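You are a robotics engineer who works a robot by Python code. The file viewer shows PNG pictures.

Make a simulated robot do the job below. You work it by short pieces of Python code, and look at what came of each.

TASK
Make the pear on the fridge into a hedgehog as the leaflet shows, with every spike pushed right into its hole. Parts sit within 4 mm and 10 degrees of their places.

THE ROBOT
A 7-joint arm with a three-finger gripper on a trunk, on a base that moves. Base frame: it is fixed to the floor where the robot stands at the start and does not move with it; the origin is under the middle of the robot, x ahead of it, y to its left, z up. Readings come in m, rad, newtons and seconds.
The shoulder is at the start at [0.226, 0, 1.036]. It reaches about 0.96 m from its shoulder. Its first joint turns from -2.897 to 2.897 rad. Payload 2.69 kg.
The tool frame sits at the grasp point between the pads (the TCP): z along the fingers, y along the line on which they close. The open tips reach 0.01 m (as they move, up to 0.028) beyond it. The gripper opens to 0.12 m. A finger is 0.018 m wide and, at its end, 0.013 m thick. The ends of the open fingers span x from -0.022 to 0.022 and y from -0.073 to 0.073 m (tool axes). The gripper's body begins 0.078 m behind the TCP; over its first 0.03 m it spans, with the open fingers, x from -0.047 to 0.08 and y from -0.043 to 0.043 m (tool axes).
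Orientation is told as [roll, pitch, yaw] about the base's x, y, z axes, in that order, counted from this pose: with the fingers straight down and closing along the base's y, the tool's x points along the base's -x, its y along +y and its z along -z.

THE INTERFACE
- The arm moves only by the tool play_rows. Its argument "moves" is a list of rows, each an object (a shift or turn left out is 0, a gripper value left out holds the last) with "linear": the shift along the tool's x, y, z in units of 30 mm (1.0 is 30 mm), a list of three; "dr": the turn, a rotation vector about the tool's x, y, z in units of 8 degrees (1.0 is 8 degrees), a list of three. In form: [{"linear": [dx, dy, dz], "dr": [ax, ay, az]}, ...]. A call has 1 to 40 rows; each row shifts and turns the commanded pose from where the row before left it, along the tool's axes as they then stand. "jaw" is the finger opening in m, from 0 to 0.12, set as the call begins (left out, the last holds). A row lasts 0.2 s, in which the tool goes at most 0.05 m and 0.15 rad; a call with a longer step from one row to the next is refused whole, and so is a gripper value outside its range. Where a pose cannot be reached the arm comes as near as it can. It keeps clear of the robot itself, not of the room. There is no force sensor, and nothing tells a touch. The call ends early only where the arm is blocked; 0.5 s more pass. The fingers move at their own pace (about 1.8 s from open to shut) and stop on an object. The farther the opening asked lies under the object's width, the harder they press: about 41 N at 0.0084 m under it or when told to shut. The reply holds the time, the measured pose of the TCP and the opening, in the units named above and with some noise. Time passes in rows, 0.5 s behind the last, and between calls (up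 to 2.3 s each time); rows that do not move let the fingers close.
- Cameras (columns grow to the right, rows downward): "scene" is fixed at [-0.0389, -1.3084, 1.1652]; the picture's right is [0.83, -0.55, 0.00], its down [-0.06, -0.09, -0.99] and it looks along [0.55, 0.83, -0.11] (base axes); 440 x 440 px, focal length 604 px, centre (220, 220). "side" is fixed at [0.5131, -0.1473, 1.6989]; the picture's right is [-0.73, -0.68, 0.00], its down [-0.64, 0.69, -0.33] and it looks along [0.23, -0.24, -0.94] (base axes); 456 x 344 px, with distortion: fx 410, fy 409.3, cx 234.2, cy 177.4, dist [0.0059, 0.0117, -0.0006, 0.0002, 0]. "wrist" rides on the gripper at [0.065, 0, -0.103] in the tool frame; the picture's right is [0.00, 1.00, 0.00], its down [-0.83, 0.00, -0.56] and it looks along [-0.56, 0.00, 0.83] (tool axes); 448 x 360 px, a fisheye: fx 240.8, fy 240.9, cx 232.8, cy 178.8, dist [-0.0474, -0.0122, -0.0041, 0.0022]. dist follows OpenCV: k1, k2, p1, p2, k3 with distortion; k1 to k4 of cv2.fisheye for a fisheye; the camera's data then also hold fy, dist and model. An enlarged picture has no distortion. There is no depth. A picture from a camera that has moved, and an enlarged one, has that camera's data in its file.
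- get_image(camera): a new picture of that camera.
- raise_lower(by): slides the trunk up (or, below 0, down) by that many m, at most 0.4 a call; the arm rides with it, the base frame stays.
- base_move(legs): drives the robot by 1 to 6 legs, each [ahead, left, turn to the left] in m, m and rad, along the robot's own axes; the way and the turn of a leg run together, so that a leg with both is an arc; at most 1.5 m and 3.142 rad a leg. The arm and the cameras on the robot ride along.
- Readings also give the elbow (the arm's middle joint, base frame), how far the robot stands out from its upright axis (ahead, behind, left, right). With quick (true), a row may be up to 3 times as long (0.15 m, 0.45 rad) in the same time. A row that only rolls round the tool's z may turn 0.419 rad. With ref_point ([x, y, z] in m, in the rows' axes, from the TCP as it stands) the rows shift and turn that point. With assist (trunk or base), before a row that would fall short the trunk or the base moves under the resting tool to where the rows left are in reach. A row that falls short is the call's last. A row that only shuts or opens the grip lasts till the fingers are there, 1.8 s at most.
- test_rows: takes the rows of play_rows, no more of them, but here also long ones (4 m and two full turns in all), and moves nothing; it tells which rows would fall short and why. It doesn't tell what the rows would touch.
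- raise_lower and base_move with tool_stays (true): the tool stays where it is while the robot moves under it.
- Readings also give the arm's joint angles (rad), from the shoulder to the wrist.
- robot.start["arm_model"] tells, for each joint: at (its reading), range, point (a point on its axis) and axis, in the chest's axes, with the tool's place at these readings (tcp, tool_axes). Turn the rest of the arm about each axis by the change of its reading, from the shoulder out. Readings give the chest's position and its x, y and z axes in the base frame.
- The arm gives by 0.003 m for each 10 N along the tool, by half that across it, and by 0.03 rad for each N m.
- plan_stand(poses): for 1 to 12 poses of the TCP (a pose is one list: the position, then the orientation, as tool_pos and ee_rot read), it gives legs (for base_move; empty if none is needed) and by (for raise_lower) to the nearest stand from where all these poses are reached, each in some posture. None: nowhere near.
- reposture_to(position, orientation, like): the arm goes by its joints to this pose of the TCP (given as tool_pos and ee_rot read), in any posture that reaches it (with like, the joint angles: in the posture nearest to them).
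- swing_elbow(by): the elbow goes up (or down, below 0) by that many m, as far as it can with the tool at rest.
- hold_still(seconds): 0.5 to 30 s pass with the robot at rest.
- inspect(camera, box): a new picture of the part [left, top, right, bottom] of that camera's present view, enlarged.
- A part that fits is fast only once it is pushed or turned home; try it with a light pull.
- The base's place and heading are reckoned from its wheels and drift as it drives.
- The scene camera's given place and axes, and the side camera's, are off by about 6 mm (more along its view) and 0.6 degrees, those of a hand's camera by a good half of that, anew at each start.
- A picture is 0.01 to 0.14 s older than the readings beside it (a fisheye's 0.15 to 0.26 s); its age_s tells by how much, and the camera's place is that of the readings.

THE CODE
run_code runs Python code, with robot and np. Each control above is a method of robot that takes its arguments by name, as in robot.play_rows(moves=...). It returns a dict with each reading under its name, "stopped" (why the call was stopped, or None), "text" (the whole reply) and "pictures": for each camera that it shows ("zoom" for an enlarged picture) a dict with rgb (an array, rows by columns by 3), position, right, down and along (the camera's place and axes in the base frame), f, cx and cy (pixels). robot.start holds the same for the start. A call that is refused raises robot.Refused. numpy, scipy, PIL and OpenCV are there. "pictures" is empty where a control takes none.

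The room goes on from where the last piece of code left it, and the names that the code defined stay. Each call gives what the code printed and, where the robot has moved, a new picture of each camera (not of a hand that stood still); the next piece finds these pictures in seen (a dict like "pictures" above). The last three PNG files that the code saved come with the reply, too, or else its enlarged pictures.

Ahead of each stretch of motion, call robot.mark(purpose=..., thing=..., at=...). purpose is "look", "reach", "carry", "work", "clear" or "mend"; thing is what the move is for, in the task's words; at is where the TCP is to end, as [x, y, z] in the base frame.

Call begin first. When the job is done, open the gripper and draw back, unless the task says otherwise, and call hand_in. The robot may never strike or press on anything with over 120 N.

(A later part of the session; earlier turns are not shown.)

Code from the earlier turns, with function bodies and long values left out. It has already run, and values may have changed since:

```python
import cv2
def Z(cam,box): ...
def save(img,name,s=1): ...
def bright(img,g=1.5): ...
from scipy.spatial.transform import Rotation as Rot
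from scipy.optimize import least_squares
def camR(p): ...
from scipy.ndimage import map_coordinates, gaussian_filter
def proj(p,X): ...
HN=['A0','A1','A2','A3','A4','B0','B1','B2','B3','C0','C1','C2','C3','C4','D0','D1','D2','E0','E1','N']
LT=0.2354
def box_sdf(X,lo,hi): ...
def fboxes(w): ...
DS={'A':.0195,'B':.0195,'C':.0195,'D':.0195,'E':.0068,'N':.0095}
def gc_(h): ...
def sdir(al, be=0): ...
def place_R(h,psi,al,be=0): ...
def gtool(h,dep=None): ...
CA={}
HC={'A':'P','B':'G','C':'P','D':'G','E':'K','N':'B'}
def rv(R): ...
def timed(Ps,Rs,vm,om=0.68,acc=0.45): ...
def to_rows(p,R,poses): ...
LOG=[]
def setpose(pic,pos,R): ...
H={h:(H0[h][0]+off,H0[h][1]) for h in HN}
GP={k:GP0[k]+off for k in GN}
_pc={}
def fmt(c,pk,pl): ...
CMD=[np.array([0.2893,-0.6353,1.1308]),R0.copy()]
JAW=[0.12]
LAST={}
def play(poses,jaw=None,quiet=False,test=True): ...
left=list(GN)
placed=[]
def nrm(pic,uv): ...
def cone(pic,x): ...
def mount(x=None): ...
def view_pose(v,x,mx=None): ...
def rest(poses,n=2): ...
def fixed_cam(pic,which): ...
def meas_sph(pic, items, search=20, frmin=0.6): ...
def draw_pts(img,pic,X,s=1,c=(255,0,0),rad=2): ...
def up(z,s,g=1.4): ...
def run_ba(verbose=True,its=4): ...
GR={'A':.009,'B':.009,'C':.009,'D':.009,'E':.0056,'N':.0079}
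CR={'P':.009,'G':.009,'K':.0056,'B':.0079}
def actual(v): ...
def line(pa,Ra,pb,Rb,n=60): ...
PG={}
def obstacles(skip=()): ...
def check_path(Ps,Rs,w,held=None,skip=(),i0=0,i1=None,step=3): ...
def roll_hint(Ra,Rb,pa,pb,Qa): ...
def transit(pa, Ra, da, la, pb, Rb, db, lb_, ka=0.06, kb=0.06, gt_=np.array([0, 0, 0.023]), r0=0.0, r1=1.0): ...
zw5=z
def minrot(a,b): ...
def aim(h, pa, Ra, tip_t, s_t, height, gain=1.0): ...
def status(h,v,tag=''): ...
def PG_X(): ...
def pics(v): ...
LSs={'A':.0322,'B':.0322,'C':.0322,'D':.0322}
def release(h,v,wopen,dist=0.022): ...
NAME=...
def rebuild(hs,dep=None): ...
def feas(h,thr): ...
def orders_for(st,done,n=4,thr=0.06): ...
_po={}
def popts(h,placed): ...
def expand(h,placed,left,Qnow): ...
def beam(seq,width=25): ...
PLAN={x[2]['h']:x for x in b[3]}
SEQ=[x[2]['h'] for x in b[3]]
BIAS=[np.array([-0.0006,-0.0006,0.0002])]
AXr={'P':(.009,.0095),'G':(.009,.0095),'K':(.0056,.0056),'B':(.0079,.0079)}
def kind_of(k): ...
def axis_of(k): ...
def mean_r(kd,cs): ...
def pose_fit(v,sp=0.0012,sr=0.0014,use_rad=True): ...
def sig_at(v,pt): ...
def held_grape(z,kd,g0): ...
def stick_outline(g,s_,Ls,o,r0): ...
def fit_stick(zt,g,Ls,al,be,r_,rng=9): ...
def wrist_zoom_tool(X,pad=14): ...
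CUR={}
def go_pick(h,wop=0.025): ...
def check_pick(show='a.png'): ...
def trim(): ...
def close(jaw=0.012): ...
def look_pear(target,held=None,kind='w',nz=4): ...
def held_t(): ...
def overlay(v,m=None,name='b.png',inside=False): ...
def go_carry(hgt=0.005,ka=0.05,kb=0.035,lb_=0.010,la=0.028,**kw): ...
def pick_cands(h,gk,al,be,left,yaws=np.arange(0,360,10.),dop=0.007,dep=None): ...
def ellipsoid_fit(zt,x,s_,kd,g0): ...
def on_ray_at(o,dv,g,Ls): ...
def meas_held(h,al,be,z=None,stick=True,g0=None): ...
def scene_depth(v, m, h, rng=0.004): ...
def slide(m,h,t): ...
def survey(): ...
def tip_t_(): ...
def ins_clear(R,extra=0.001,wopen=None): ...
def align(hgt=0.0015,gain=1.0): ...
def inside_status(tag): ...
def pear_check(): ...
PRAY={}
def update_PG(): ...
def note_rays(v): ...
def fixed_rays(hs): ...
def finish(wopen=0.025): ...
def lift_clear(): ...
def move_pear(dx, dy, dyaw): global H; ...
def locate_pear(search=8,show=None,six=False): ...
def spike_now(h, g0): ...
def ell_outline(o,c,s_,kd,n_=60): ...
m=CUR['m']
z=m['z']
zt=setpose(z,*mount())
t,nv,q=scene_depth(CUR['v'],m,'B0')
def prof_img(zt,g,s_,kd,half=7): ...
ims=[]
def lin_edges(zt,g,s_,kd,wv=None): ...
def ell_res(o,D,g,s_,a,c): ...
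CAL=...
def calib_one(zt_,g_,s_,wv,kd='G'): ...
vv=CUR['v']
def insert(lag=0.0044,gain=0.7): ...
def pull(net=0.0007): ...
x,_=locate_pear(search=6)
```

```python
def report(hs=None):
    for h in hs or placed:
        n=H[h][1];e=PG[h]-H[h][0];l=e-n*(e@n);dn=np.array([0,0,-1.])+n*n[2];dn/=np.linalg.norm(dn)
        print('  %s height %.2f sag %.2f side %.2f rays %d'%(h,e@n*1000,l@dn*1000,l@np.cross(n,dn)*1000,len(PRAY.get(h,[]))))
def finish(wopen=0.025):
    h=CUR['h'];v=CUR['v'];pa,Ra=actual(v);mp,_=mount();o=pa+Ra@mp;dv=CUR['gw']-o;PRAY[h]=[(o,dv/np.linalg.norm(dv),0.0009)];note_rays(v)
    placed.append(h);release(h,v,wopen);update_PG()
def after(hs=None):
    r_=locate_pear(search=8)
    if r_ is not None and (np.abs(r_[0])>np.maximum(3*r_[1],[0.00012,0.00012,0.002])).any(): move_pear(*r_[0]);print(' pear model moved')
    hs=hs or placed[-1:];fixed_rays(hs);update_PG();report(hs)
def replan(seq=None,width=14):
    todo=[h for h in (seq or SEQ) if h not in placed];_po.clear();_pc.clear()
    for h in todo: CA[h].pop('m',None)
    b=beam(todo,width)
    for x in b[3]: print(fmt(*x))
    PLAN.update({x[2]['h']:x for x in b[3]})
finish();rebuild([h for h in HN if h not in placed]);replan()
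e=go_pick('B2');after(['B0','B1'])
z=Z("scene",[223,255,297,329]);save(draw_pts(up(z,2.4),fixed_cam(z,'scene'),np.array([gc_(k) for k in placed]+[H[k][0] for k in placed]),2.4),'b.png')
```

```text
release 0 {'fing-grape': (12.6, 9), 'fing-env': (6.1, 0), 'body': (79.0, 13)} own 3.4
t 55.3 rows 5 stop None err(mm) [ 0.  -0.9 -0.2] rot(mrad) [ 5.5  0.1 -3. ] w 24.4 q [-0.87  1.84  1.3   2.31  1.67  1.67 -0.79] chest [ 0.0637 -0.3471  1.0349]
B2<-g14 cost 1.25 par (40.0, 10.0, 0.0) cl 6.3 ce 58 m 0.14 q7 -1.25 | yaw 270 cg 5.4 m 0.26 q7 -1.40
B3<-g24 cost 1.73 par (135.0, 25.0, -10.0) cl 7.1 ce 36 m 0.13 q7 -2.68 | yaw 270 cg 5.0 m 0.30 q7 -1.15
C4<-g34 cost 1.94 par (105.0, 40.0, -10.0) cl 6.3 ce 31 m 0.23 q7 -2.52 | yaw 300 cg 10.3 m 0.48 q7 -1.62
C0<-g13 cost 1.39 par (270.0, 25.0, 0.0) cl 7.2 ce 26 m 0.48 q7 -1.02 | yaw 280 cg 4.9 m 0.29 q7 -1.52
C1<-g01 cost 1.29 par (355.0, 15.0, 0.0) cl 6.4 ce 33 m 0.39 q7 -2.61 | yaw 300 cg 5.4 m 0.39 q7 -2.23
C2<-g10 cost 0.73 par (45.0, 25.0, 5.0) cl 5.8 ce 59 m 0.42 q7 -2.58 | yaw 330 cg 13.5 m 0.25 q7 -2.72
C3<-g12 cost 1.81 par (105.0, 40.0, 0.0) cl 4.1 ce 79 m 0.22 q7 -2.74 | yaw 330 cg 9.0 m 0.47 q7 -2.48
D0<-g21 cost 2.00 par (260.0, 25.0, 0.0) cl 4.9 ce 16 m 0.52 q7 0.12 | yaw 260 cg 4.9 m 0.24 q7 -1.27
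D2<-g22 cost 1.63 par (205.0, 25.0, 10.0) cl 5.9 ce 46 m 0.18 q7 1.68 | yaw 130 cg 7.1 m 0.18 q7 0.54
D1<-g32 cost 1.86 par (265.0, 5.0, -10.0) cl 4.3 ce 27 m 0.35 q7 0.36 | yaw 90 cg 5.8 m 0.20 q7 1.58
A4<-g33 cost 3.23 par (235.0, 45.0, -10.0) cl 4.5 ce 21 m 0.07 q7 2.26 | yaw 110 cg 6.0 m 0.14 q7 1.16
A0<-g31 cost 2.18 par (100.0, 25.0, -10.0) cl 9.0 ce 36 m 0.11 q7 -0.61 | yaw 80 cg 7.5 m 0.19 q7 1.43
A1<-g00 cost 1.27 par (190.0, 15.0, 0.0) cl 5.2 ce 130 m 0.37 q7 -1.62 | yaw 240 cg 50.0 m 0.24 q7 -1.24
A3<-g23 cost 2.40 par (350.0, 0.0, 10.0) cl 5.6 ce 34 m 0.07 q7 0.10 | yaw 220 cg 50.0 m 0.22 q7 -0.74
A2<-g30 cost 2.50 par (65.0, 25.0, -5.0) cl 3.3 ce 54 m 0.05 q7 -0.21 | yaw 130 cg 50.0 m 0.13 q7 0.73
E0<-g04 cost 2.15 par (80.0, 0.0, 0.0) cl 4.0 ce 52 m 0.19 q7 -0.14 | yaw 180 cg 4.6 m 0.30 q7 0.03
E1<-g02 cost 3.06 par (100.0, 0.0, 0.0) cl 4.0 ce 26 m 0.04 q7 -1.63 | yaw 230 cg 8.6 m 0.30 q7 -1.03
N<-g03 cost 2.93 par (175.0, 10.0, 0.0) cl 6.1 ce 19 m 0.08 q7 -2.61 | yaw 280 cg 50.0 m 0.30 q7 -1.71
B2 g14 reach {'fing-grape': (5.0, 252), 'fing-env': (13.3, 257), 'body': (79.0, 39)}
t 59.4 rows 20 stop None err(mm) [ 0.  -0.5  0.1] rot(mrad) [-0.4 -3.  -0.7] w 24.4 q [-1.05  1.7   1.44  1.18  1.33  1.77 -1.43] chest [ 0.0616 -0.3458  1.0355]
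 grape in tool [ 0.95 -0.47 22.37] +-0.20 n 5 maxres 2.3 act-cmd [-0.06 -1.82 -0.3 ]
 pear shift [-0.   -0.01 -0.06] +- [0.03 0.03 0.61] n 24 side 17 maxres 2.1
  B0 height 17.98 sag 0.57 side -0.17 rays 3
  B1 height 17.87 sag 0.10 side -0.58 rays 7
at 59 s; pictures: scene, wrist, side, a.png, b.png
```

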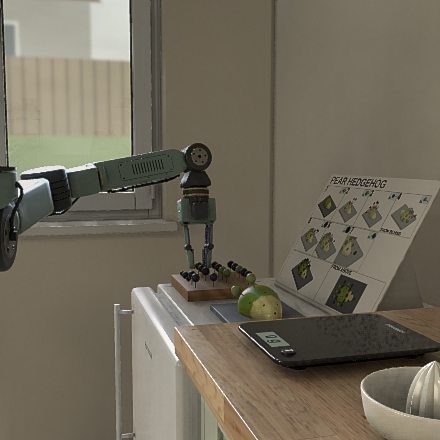

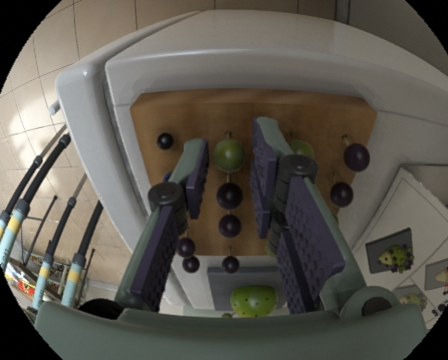

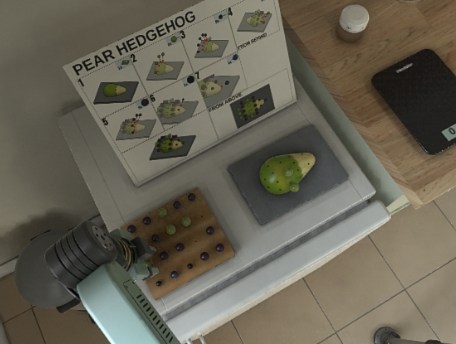

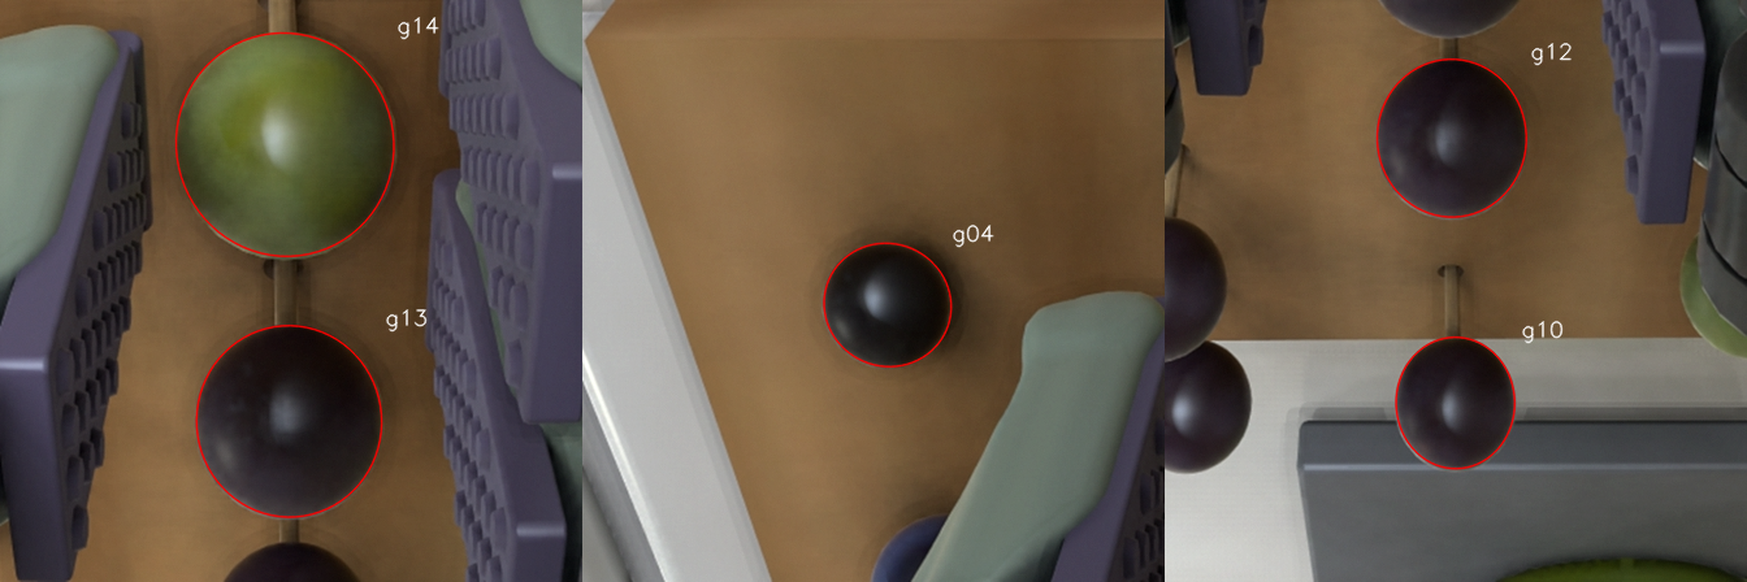

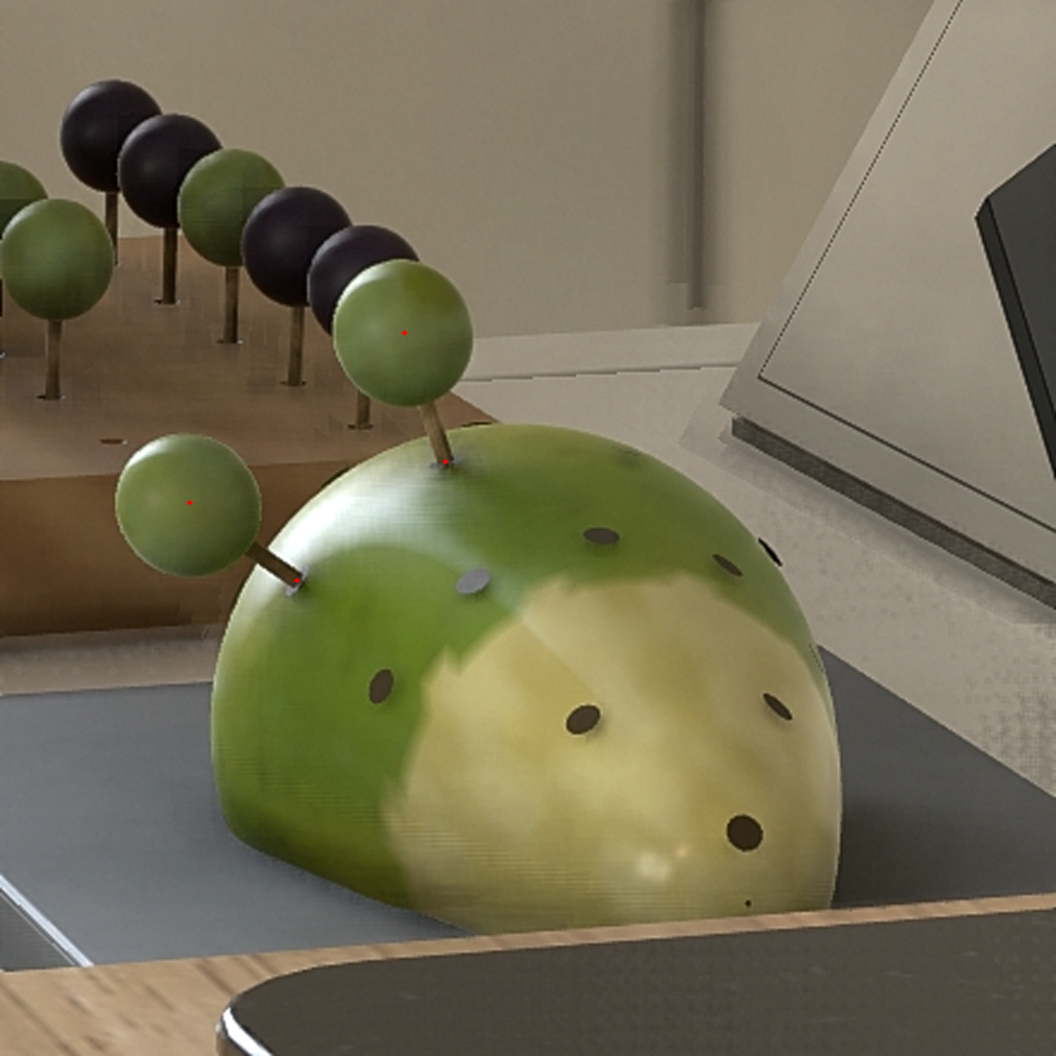

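```python
def size_fit(zt,g,s_,kd):
    a,c=AXr[kd]
    for it in range(2):
        D,ct=lin_edges(zt,g,s_,kd)
        if len(D)<25: return None,9,len(D)
        s=least_squares(lambda x:ell_res(zt['position'],D,x,s_,a,c)*np.minimum(ct/0.3,1),g,x_scale=0.001,loss='cauchy',f_scale=0.04);g=s.x
    return g,np.median(np.abs(s.fun)),len(D)
def meas_held(h,al,be,z=None,stick=True,g0=None,tprior=None):
    kd=HC[h[0]];Ls=LSs[h[0]];mp,mR=mount()
    if z is None: z=wrist_zoom_tool(np.array([g0-[0.011,0,0.004],g0+sdir(al,be)*(Ls+0.005)]),pad=8)
    zt=setpose(z,mp,mR);E=meas_sph(zt,{'g':(g0,CR[kd]*1.015)},search=26,frmin=0.4);out=dict(z=z,x=E.get('g'),ts=None)
    t0=np.linalg.norm(g0-mp)
    if not E: g=g0;print('grape outline not found')
    else:
        dv=mR@cone(z,E['g'])[0];g=mp+dv*t0;gs,out['med'],out['n']=size_fit(zt,g,sdir(al,be),kd)
        if gs is not None:
            out['ts']=np.linalg.norm(gs-mp);dv=(gs-mp)/out['ts'];ws=0.25 if kd in 'PG' else 0.0;g=mp+dv*(t0+ws*np.clip(out['ts']-t0,-0.003,0.003))
    out['g']=g;out['t0']=t0
    if stick: out['al'],out['be']=fit_stick(zt,g,Ls,al,be,CR[kd]);out['s']=sdir(out['al'],out['be']);out['tip']=g+Ls*out['s']
    return out
def close(jaw=0.012):
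    gk=CUR['gk'];play([(CMD[0],CMD[1])],jaw=jaw);left.remove(gk);mp,_=mount()
    m=meas_held(CUR['h'],CUR['al'],CUR['be'],stick=False,g0=np.array([CUR['g'][0],CUR['gt'][1],CUR['g'][2]]));dv=(m['g']-mp)/np.linalg.norm(m['g']-mp)
    pa,Ra=CUR['pa'],CUR['Ra'];zg=(pa+Ra@CUR['g'])[2];t=(zg-(pa+Ra@mp)[2])/(Ra@dv)[2];g=mp+dv*t
    print(' closed: g by plane',np.round(g*1000,2),'size-plane %.2f'%(((m['ts'] or t)-t)*1000));CUR['g_open']=CUR['g'];CUR['g']=g
def survey():
    h=CUR['h'];CUR['inside']=False;m=meas_held(h,CUR['al'],CUR['be'],g0=CUR['g']);g_in=CUR['g'];CUR.update(g=m['g'],s=m['s'],m=m)
    v=look_pear(h,held=held_t());pose_fit(v);pa,Ra=actual(v);n=H[h][1];t,nv,q=scene_depth(v,m,h)
    print(' g moved',np.round((m['g']-g_in)*1000,2),'size-prior %.2f'%(((m['ts'] or m['t0'])-m['t0'])*1000),'| scene slide',None if t is None else round(t*1000,2),'vis',nv,'q %.2f'%q)
    if t is not None and q>1.35 and abs(t)<0.003: slide(m,h,t*0.8)
    e=pa+Ra@m['tip']-H[h][0];CUR.update(v=v,e=e,g=m['g'],s=m['s'],lat=np.linalg.norm(e-n*(e@n)),ang=np.degrees(np.arccos(-(Ra@m['s'])@n)),hgt=e@n)
    print(' held g',np.round(m['g']*1000,2),'al,be',np.round(np.degrees([m['al'],m['be']]),1),'| marks',len(v['obs']),'of',len(v['vis']),'maxres %.1f'%np.abs(v['res']).max(),'sig %.2f'%sig_at(v,m['tip']))
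    print(' tip height %.2f lateral(tool) %s |%.2f| angle %.1f act-cmd %s'%(e@n*1000,np.round((e-n*(e@n))@Ra*1000,2),CUR['lat']*1000,CUR['ang'],np.round((pa-CMD[0])*1000,2)))
    overlay(v,m);return e
def go_carry(hgt=0.005,ka=0.05,kb=0.035,lb_=0.010,la=0.028,**kw):
    h=CUR['h'];n=H[h][1];g=CUR['g'];Ls=LSs[h[0]]
    # the spike leans by as much as the grape was pushed aside on closing
    s_=sdir(CUR['al'],CUR['be'])*Ls+(CUR['g_open']-g);s_/=np.linalg.norm(s_);CUR['s']=s_
    R=place_R(h,CUR['psi'],CUR['al'],CUR['be']);R=minrot(R@s_,-n)@R;CUR['al'],CUR['be']=np.arctan2(s_[0],s_[2]),np.arcsin(s_[1]);p=H[h][0]+n*(Ls+hgt)-R@g-BIAS[0]
    Ps,Rs,vm=transit(CMD[0],CMD[1],np.array([0,0,1.]),la,p,R,n,lb_,ka=ka,kb=kb,**kw)
    ck=check_path(Ps,Rs,2*GR[h[0]]-0.001,held=held_t(),i0=9);print(h,'carry',ck,'expect',np.round(np.degrees([CUR['al'],CUR['be']]),1))
    assert ck['fing-grape'][0]>2 and ck['fing-env'][0]>1.5 and ck['body'][0]>12 and ck['spike-grape'][0]>4 and ck['spike-env(mid)'][0]>5,ck
    robot.mark(purpose="carry",thing=NAME[h[0]],at=[float(a) for a in p-n*(Ls+hgt-DS[h[0]])])
    play(rest(timed(Ps,Rs,vm)));return survey()
BIAS[0]=np.array([0.0001,-0.0009,0.0001])
close();e=go_carry()
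```

```text
t 60.2 rows 1 stop None err(mm) [-0.1 -0.6  0.1] rot(mrad) [-1.  -4.8 -0.3] w 17.1 q [-1.05  1.7   1.44  1.18  1.33  1.77 -1.43] chest [ 0.0616 -0.3458  1.0355]
 closed: g by plane [ 1.1   0.2  22.35] size-plane 0.48
B2 carry {'fing-grape': (7.1, 9), 'fing-env': (22.0, 9), 'body': (64.2, 257), 'spike-grape': (14.0, 63), 'spike-env(mid)': (21.3, 210)} expect [ 9.7 -1.2]
t 63.5 rows 16 stop None err(mm) [-2.7 -1.9  0.2] rot(mrad) [1.4 0.1 0.5] w 17.1 q [-0.47  1.86  1.58  1.18  0.95  1.96 -1.34] chest [ 0.0616 -0.3458  1.0354]
 g moved [-0.11  0.01 -0.18] size-prior -0.43 | scene slide 0.4 vis 23 q 1.27
 held g [ 0.99  0.21 22.17] al,be [12.2 -4. ] | marks 8 of 10 maxres 2.2 sig 0.22
 tip height 4.49 lateral(tool) [-0.13 -1.86 -0.01] |1.87| angle 3.9 act-cmd [-1.42 -1.42 -0.27]
at 64 s; pictures: scene, wrist, side, b.png
```

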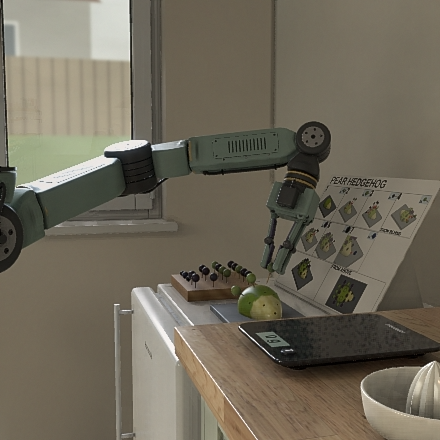

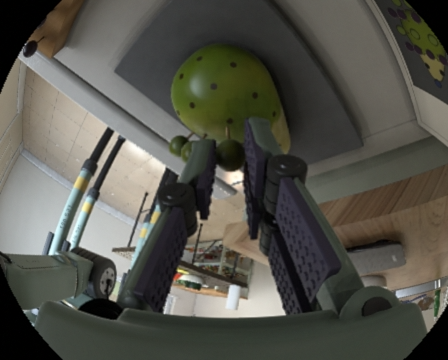

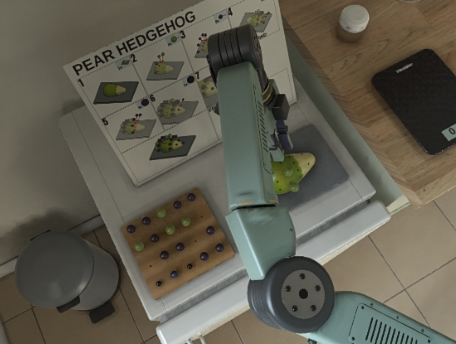

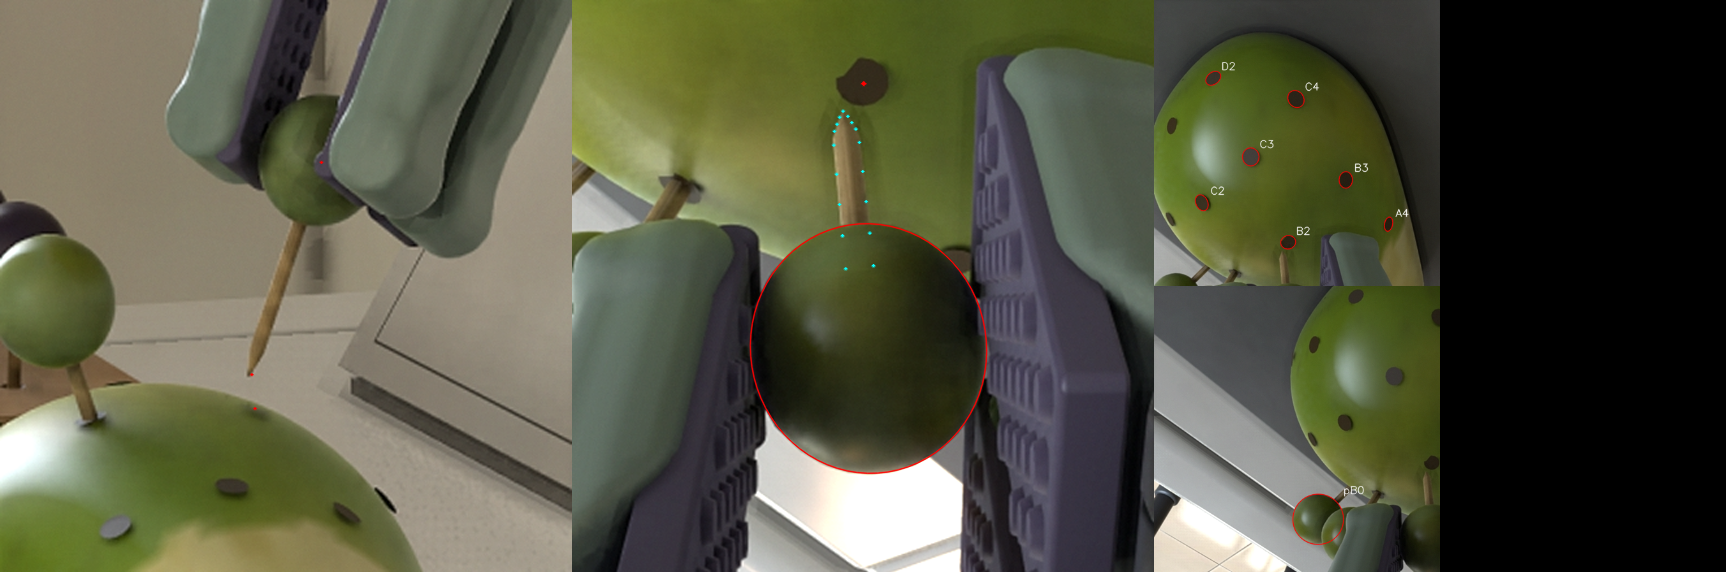

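```python
def go_carry(hgt=0.005,ka=0.05,kb=0.035,lb_=0.010,la=0.028,**kw):
    h=CUR['h'];n=H[h][1];g=CUR['g'];Ls=LSs[h[0]]
    # the spike tips by about 4.7 degrees for each mm that the grape was pushed aside on closing
    s_=sdir(CUR['al']+np.radians(1.3),CUR['be']+np.radians(np.clip(4.7*(CUR['g_open'][1]-CUR['gt'][1]+0.00005)*1000,-6,6))*(HC[h[0]] in 'PG'));CUR['s']=s_
    R=place_R(h,CUR['psi'],CUR['al'],CUR['be']);R=minrot(R@s_,-n)@R;CUR['al'],CUR['be']=np.arctan2(s_[0],s_[2]),np.arcsin(s_[1]);p=H[h][0]+n*(Ls+hgt)-R@g-BIAS[0]
    Ps,Rs,vm=transit(CMD[0],CMD[1],np.array([0,0,1.]),la,p,R,n,lb_,ka=ka,kb=kb,**kw)
    ck=check_path(Ps,Rs,2*GR[h[0]]-0.001,held=held_t(),i0=9);print(h,'carry',ck,'expect',np.round(np.degrees([CUR['al'],CUR['be']]),1))
    assert ck['fing-grape'][0]>2 and ck['fing-env'][0]>1.5 and ck['body'][0]>12 and ck['spike-grape'][0]>4 and ck['spike-env(mid)'][0]>5,ck
    robot.mark(purpose="carry",thing=NAME[h[0]],at=[float(a) for a in p-n*(Ls+hgt-DS[h[0]])])
    play(rest(timed(Ps,Rs,vm)));return survey()
def seat(**kw):
    h=CUR['h'];insert(**kw);r_=locate_pear(search=10)
    if r_ is not None and (np.abs(r_[0])>np.maximum(4*r_[1],[0.0003,0.0003,0.004])).any(): print('PEAR MOVED');return False
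    if CUR['ghr']>DS[h[0]]+0.0007: print('NOT HOME');return False
    return pull()<0.0005
e=align()
if CUR['lat']<0.0013: ok=seat();print(ok)
```

```text
clearance when in {'fing-grape': (3.7, 17), 'fing-env': (8.9, 17), 'body': (59.2, 17)}
t 65.0 rows 6 stop None err(mm) [-0.  -1.7  0.5] rot(mrad) [-0.3  1.2 -1.6] w 17.1 q [-0.5   1.87  1.61  1.17  0.89  1.91 -1.31] chest [ 0.0623 -0.346   1.0369]
 g moved [ 0.01  0.   -0.05] size-prior -0.20 | scene slide 0.1 vis 23 q 1.30
 held g [ 1.    0.22 22.11] al,be [12.2 -4. ] | marks 8 of 8 maxres 2.8 sig 0.19
 tip height 1.95 lateral(tool) [ 0.87 -0.04 -0.19] |0.89| angle 0.1 act-cmd [-0.55 -0.9  -0.09]
 clearance when in {'fing-grape': (3.7, 17), 'fing-env': (8.9, 17), 'body': (59.0, 17)} free lag -0.20
t 67.0 rows 10 stop None err(mm) [-0.5 -1.1  3.8] rot(mrad) [-3.7 -1.   0.4] w 17.1 q [-0.52  1.85  1.62  1.23  0.9   1.87 -1.32] chest [ 0.0619 -0.3461  1.0371]
 pressed: grape height 17.15 (ray 17.00) lateral 0.21 | hand 17.16 cmd 13.31 lag 3.85 | slip [-0.  0.  0.] marks 7 maxres 3.2 sig 0.20
 pear shift [ 0.01 -0.   -0.12] +- [0.04 0.04 0.75] n 19 side 12 maxres 1.0
t 67.9 rows 4 stop None err(mm) [-1.8 -1.  -0.6] rot(mrad) [-1.8  2.6  0.7] w 17.1 q [-0.52  1.85  1.62  1.23  0.9   1.87 -1.32] chest [ 0.0624 -0.3461  1.0368]
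 pulled: grape height 17.18 (ray 16.97) lateral 0.32 | hand 17.20 cmd 17.87 lag -0.68 | slip [-0.  0.  0.] marks 7 maxres 3.2 sig 0.20
 spike moved by -0.03
True
at 68 s; pictures: scene, wrist, side, b.png, c.png
```

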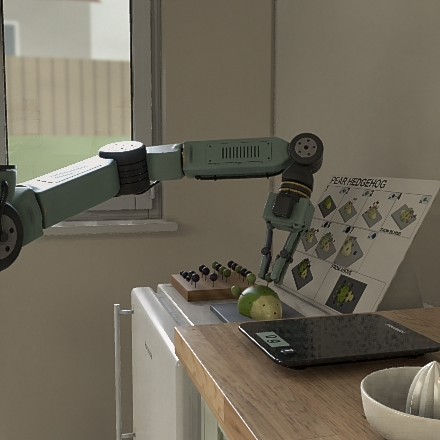

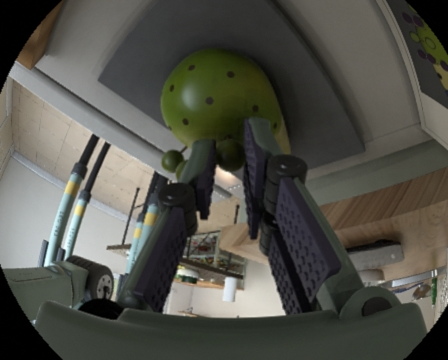

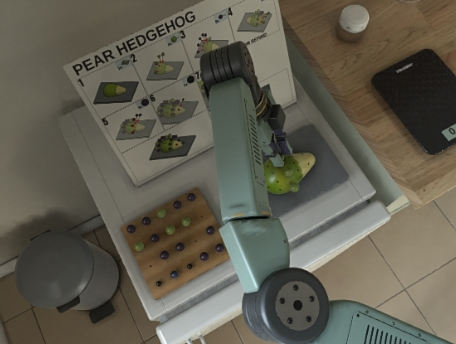

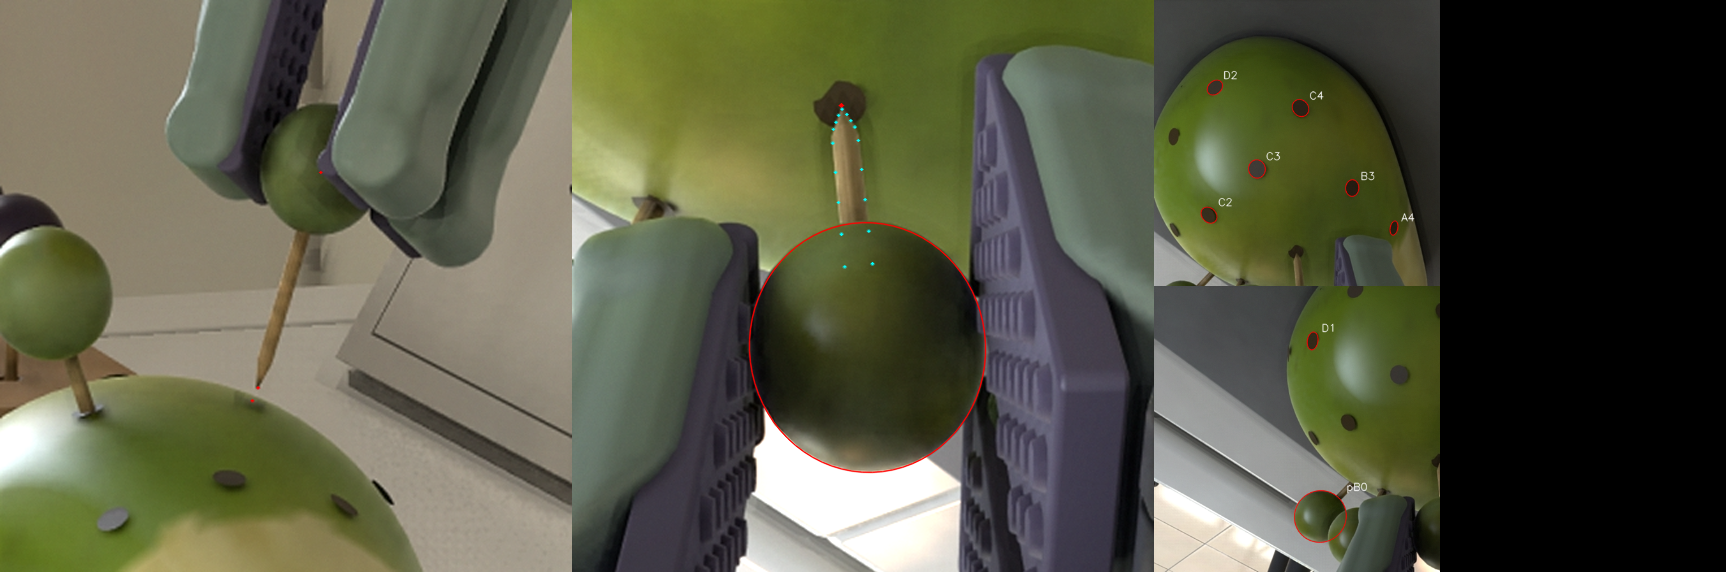

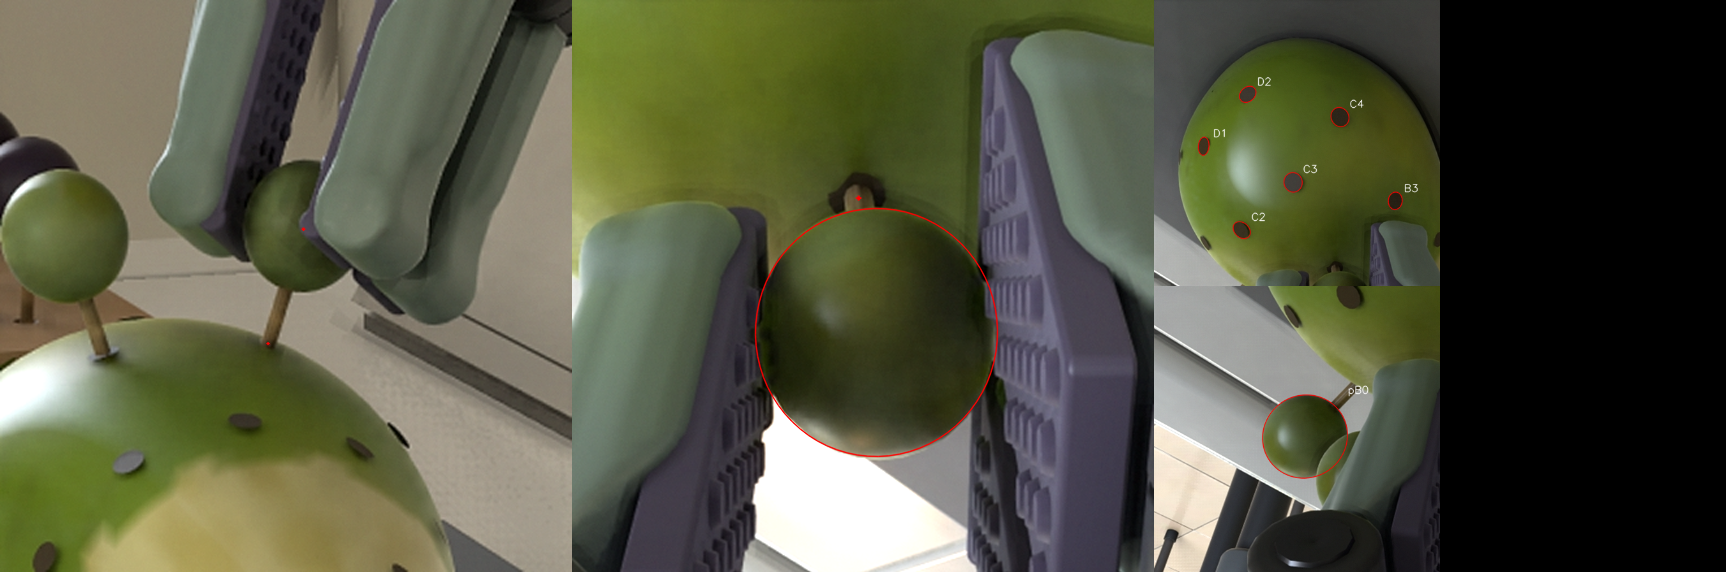

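```python
def release(h,v,wopen=None,dist=0.022):
    pa,Ra=actual(v);n=H[h][1];w0=LAST['d']['gripper_width'];me=pa+Ra@CUR['g'] if 'gw' not in CUR else CUR['gw']
    for wo in ([wopen] if wopen else [0.025,round(w0+0.0034,4)]):
        best=None
        for f in (0,0.33,0.66,1.0):
            dv=-Ra[:,2]*(1-f)+n*f;dv/=np.linalg.norm(dv);Ps=pa+np.linspace(0,dist,23)[:,None]*dv;Rs=np.tile(Ra,(23,1,1))
            c=check_path(Ps,Rs,wo,skip=(h,),step=1);Y=(me-Ps)@Ra
            own=min(box_sdf(Y,lo,hi).min() for lo,hi in fboxes(wo))-GR[h[0]]
            sc_=min(c['fing-grape'][0],c['fing-env'][0],4)+min(own*1000,2)-0.2*f
            if best is None or sc_>best[0]: best=(sc_,dv,c,own,f)
        _,dv,c,own,f=best
        if min(c['fing-grape'][0],c['fing-env'][0])>3: break
    print('release open %.1f f %.2f'%(wo*1000,f),c,'own %.1f'%(own*1000))
    robot.mark(purpose="clear",thing=NAME[h[0]],at=[float(a) for a in CMD[0]+dv*dist])
    Ps=CMD[0]+np.linspace(0,dist,40)[:,None]*dv
    play([(CMD[0],CMD[1])]+timed(Ps,np.tile(CMD[1],(40,1,1)),np.linspace(0.02,0.1,40),acc=0.3),jaw=wo)
    LAST['out']=dv
def finish(wopen=None):
    h=CUR['h'];v=CUR['v'];pa,Ra=actual(v);mp,_=mount();o=pa+Ra@mp;dv=CUR['gw']-o;PRAY[h]=[(o,dv/np.linalg.norm(dv),0.0009)];note_rays(v)
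    placed.append(h);release(h,v,wopen);update_PG()
def fetch(h,ytol=0.0011,**kw):
    e=go_pick(h,**kw);after()
    if abs(e[1])>ytol or abs(e[0])>0.0016 or abs(e[2])>0.0014: e=trim()
    assert abs(e[1])<0.0013 and abs(e[0])<0.0018 and abs(e[2])<0.0016,e
    close();return go_carry()
finish();e=fetch('B3')
```

```text
release open 20.5 f 0.00 {'fing-grape': (3.5, 0), 'fing-env': (9.1, 0), 'body': (58.7, 0)} own 1.0
t 69.6 rows 5 stop None err(mm) [-1.3 -1.7  1.4] rot(mrad) [-1.8  2.6  0.7] w 20.6 q [-0.49  1.87  1.61  1.15  0.89  1.92 -1.3 ] chest [ 0.0623 -0.346   1.0369]
B3 g24 reach {'fing-grape': (5.2, 255), 'fing-env': (9.3, 257), 'body': (61.7, 0)}
t 72.7 rows 15 stop None err(mm) [-0.2 -2.4 -0.2] rot(mrad) [-3.2 -0.5 -0.6] w 24.8 q [-0.98  1.73  1.59  0.9   0.96  1.66 -1.18] chest [ 0.0623 -0.3461  1.0369]
 grape in tool [ 2.85  1.64 22.83] +-0.15 n 4 maxres 3.6 act-cmd [-2.15 -2.69  0.75]
 pear shift [ 0.    0.   -0.02] +- [0.04 0.04 0.64] n 24 side 16 maxres 1.0
  B2 height 17.66 sag 0.33 side 0.39 rays 3
t 73.4 rows 3 stop None err(mm) [-0.9 -2.2  0.6] rot(mrad) [-3.2 -0.5 -0.6] w 24.8 q [-0.98  1.72  1.59  0.88  0.97  1.67 -1.18] chest [ 0.0622 -0.3461  1.037 ]
 grape in tool [ 0.62  0.06 21.56] +-0.14 n 4 maxres 3.6 act-cmd [-1.96 -4.01 -0.17]
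t 74.2 rows 1 stop None err(mm) [-0.8 -2.3  0.5] rot(mrad) [-3.2 -0.5 -0.6] w 17.1 q [-0.98  1.72  1.59  0.88  0.97  1.67 -1.18] chest [ 0.0623 -0.3461  1.0369]
 closed: g by plane [ 0.98  0.28 21.44] size-plane -0.62
B3 carry {'fing-grape': (9.3, 9), 'fing-env': (17.6, 9), 'body': (27.4, 225), 'spike-grape': (12.5, 69), 'spike-env(mid)': (20.8, 210)} expect [ 26.3 -11.7]
t 77.5 rows 16 stop None err(mm) [-1.7 -3.  -0.1] rot(mrad) [-0.2  1.1  0.6] w 17.1 q [-0.3   1.9   1.87  0.91  0.81  1.92 -2.74] chest [ 0.0622 -0.3461  1.037 ]
 g moved [-0.06 -0.    0.38] size-prior 1.45 | scene slide -0.0 vis 24 q 2.27
 held g [ 0.92  0.27 21.82] al,be [ 23.7 -12.7] | marks 13 of 14 maxres 2.4 sig 0.12
 tip height 3.67 lateral(tool) [-2.33 -1.33  0.84] |2.81| angle 2.8 act-cmd [-1.01 -1.77 -0.55]
at 78 s; pictures: scene, wrist, side, a.png, b.png
```

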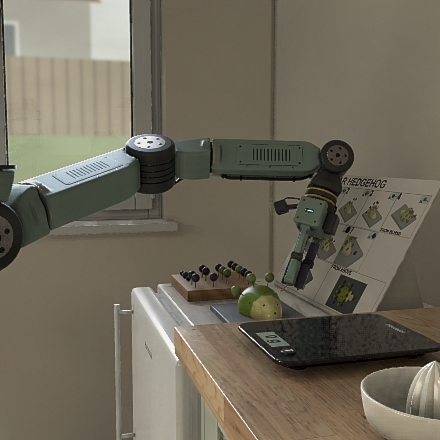

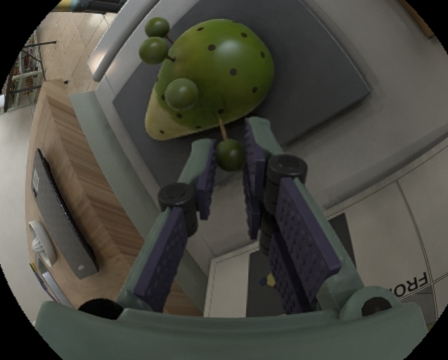

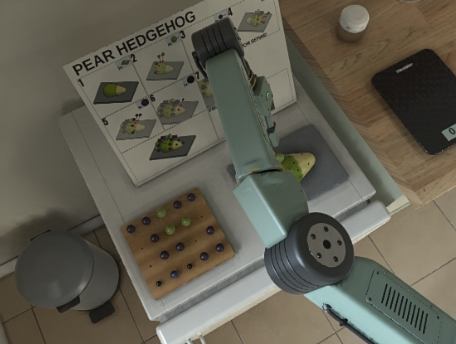

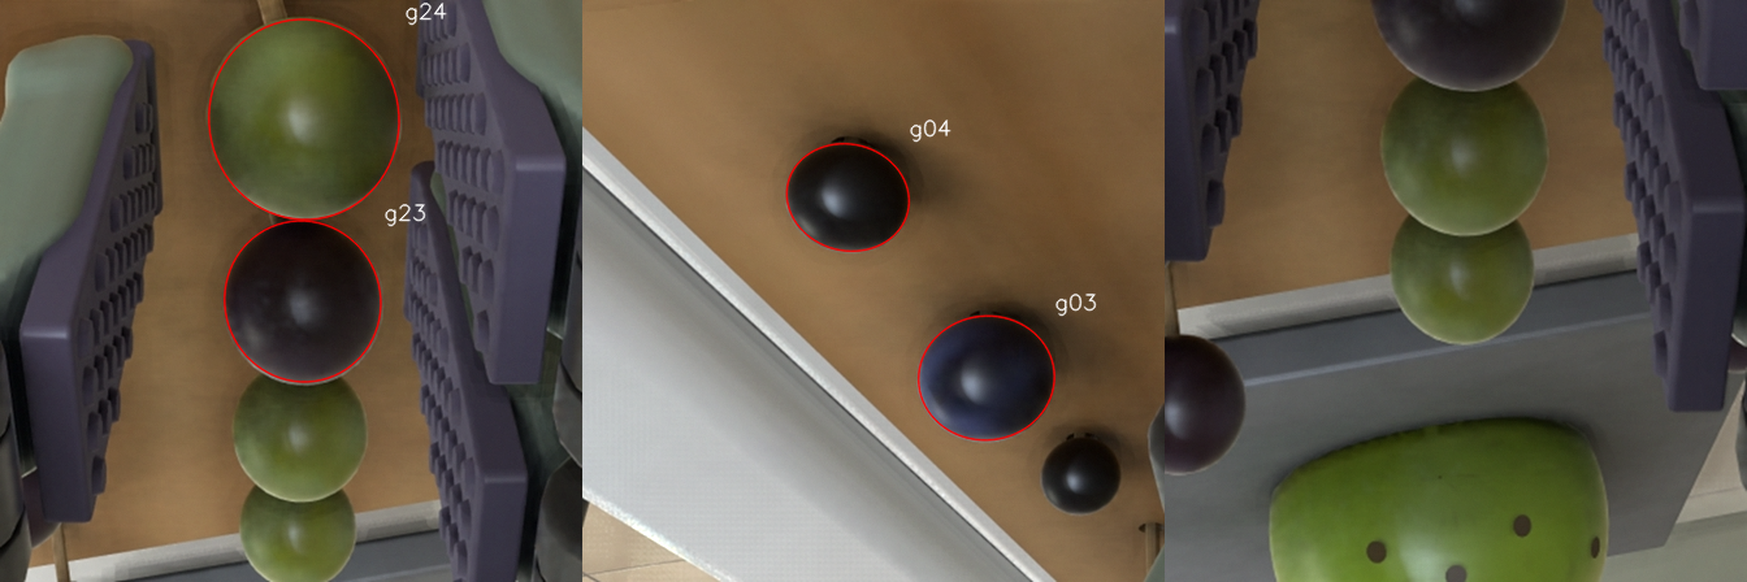

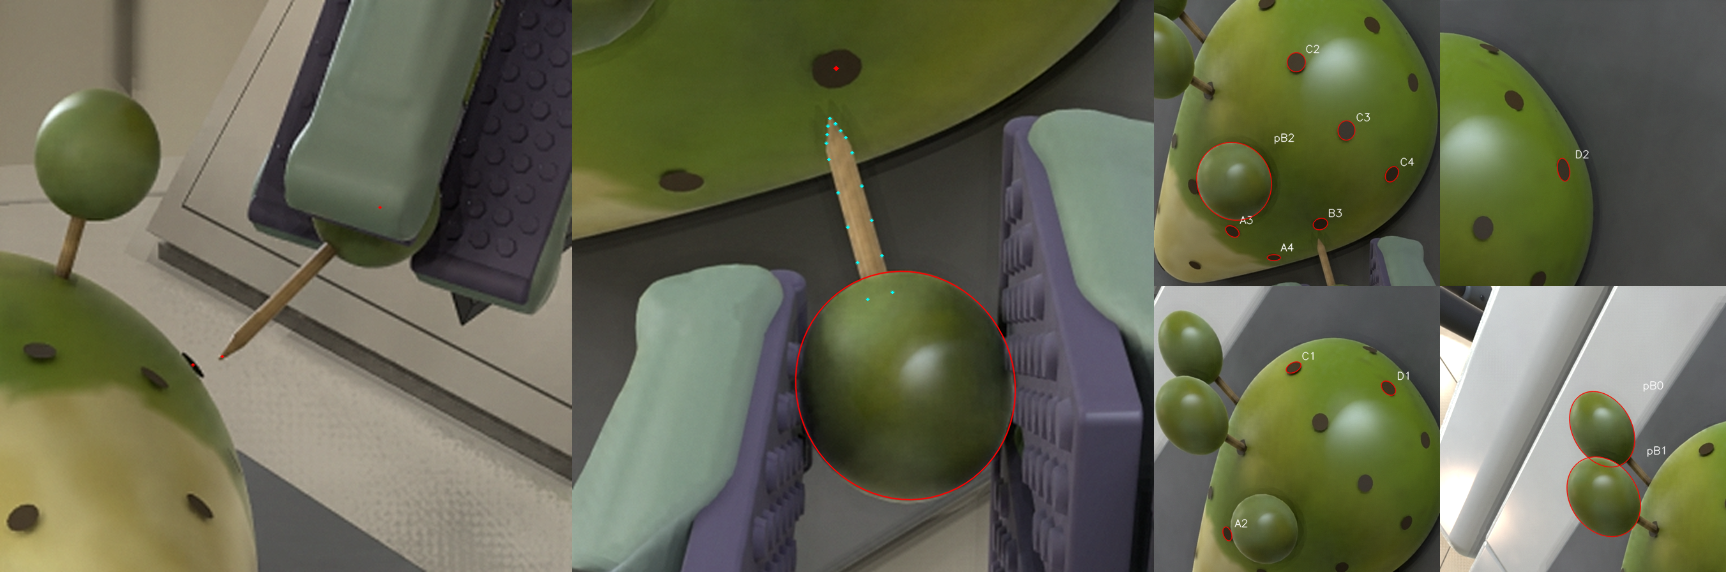

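```python
BD=[]
def wpos(p,R): return p-R[:,2]*LT
def addb(d,e): BD.append((wpos(*d['cmd']),np.array(e)/1000))
byt={round(d['time'],1):d for d in LOG if 'cmd' in d}
for t_,e_ in ((9.5,(-0.5,-1.7,0.4)),(10.2,(0.2,-0.7,-0.4)),(14.2,(-0.5,-0.06,0.3)),(15.7,(-0.8,-0.2,1.3)),(25.6,(0.07,-1.19,0.08)),(29.8,(1.7,-0.55,0.1)),(31.1,(0.73,-0.43,-0.63)),(59.4,(-0.06,-1.82,-0.3)),(63.5,(-1.42,-1.42,-0.27)),(65.0,(-0.55,-0.9,-0.09)),(72.7,(-2.15,-2.69,0.75)),(73.4,(-1.96,-4.0,-0.17)),(77.5,(-1.0,-1.77,-0.55))):
    addb(byt[t_],e_)
def bias(p,R):
    X=np.array([b[0] for b in BD]);Y=np.array([b[1] for b in BD]);m0=Y.mean(0);k=lambda A,B:np.exp(-((A[:,None]-B[None])**2).sum(2)/(2*0.15**2))
    return m0+(k(wpos(p,R)[None],X)@np.linalg.solve(k(X,X)+0.7*np.eye(len(X)),Y-m0))[0]
def go_pick(h,wop=0.025,ka=0.04,kb=0.035,**kw):
    c,pk,pl=PLAN[h];gk=pk['g'];kd=HC[h[0]];gt=gtool(h,0.0045 if kd in 'PG' else CUR.get('dep',0.003));R=pk['R'];p=GP[gk]-R@gt;BIAS[0]=bias(p,R);p=p-BIAS[0]
    Ps,Rs,vm=transit(CMD[0],CMD[1],LAST['out'],0.002,p,R,np.array([0,0,1.]),0.022,ka=ka,kb=kb,**kw)
    ck=check_path(Ps+np.linspace(0,1,len(Ps))[:,None]*BIAS[0],Rs,wop,skip=(gk,));print(h,gk,'reach',ck,'bias',np.round(BIAS[0]*1000,1))
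    assert ck['fing-grape'][0]>2 and ck['fing-env'][0]>1.5 and ck['body'][0]>12,ck
    robot.mark(purpose="reach",thing=NAME[h[0]],at=[float(a) for a in p])
    play(rest(timed(Ps,Rs,vm)),jaw=None if abs(JAW[0]-wop)<1e-6 else wop)
    CUR.update(h=h,gk=gk,gt=gt,al=np.radians(pl['par'][1]),be=np.radians(pl['par'][2]),psi=np.radians(pl['par'][0]));CUR.pop('gw',None)
    e=check_pick();addb(LAST['d'],(GP[gk]-CUR['Ra']@CUR['g']-CMD[0])*1000);return e
def go_carry(hgt=0.006,ka=0.05,kb=0.035,lb_=0.010,la=0.028,**kw):
    h=CUR['h'];n=H[h][1];g=CUR['g'];Ls=LSs[h[0]]
    s_=sdir(CUR['al']+np.radians(0.7),CUR['be']+np.radians(np.clip(4.7*(CUR['g_open'][1]-CUR['gt'][1]+0.00005)*1000,-6,6))*(HC[h[0]] in 'PG'));CUR['s']=s_
    R=place_R(h,CUR['psi'],CUR['al'],CUR['be']);R=minrot(R@s_,-n)@R;p=H[h][0]+n*(Ls+hgt)-R@g;b0=BIAS[0];b1=bias(p,R);p=p-b1
    Ps,Rs,vm=transit(CMD[0],CMD[1],np.array([0,0,1.]),la,p,R,n,lb_,ka=ka,kb=kb,**kw);f=np.linspace(0,1,len(Ps))[:,None]
    ck=check_path(Ps+b0*(1-f)+b1*f,Rs,2*GR[h[0]]-0.001,held=held_t(),i0=9);print(h,'carry',ck,'expect',np.round(np.degrees([np.arctan2(s_[0],s_[2]),np.arcsin(s_[1])]),1),'bias',np.round(b1*1000,1))
    assert ck['fing-grape'][0]>2 and ck['fing-env'][0]>1.5 and ck['body'][0]>12 and ck['spike-grape'][0]>4 and ck['spike-env(mid)'][0]>5,ck
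    poses=rest(timed(Ps,Rs,vm));tx=robot.test_rows(moves=to_rows(CMD[0],CMD[1],poses))['text'];assert 'every row is in reach' in tx,tx
    BIAS[0]=b1;CUR['al'],CUR['be']=np.arctan2(s_[0],s_[2]),np.arcsin(s_[1])
    robot.mark(purpose="carry",thing=NAME[h[0]],at=[float(a) for a in p-n*(Ls+hgt-DS[h[0]])])
    play(poses,test=False);e=survey();addb(LAST['d'],(actual(CUR['v'])[0]-CMD[0])*1000);return e
BIAS[0]=bias(*CMD);print(BIAS[0])
e=align()
if CUR['lat']<0.0013: ok=seat();print(ok)
```

```text
[-0.0009 -0.0014 -0.0003]
 clearance when in {'fing-grape': (7.3, 17), 'fing-env': (6.1, 17), 'body': (30.0, 0)}
t 78.8 rows 6 stop None err(mm) [-0.4 -1.9  1.7] rot(mrad) [-0.5 -0.7  3.5] w 17.1 q [-0.27  1.9   1.89  0.88  0.83  1.95 -2.71] chest [ 0.0623 -0.3461  1.0369]
 g moved [-0.13 -0.01  0.24] size-prior 1.11 | scene slide 0.1 vis 24 q 2.27
 held g [ 0.75  0.26 22.13] al,be [ 23.9 -12.7] | marks 11 of 13 maxres 2.2 sig 0.14
 tip height 2.45 lateral(tool) [ 0.69 -0.14 -0.34] |0.78| angle 0.1 act-cmd [-0.48 -1.32  0.83]
 clearance when in {'fing-grape': (7.1, 17), 'fing-env': (6.1, 17), 'body': (30.4, 0)} free lag 0.43
t 80.9 rows 10 stop None err(mm) [ 0.7 -1.6  2.1] rot(mrad) [-3.9 -4.6  2.1] w 17.1 q [-0.34  1.91  1.88  1.01  0.82  1.89 -2.75] chest [ 0.0623 -0.3462  1.037 ]
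 pressed: grape height 16.98 (ray 17.04) lateral 0.24 | hand 16.61 cmd 13.35 lag 3.26 | slip [-0.5  0.1 -0.2] marks 11 maxres 4.5 sig 0.11
 pear shift [-0.    0.02  0.16] +- [0.09 0.06 1.39] n 16 side 8 maxres 0.8
t 81.8 rows 4 stop None err(mm) [-2.  -1.1 -0.6] rot(mrad) [-0.4  1.7  1. ] w 17.0 q [-0.32  1.9   1.88  0.99  0.82  1.9  -2.75] chest [ 0.0621 -0.346   1.0369]
 pulled: grape height 17.13 (ray 17.37) lateral 0.33 | hand 16.74 cmd 17.36 lag -0.62 | slip [-0.5  0.1 -0.2] marks 10 maxres 4.8 sig 0.11
 spike moved by 0.34
True
at 82 s; pictures: scene, wrist, side, b.png, c.png
```

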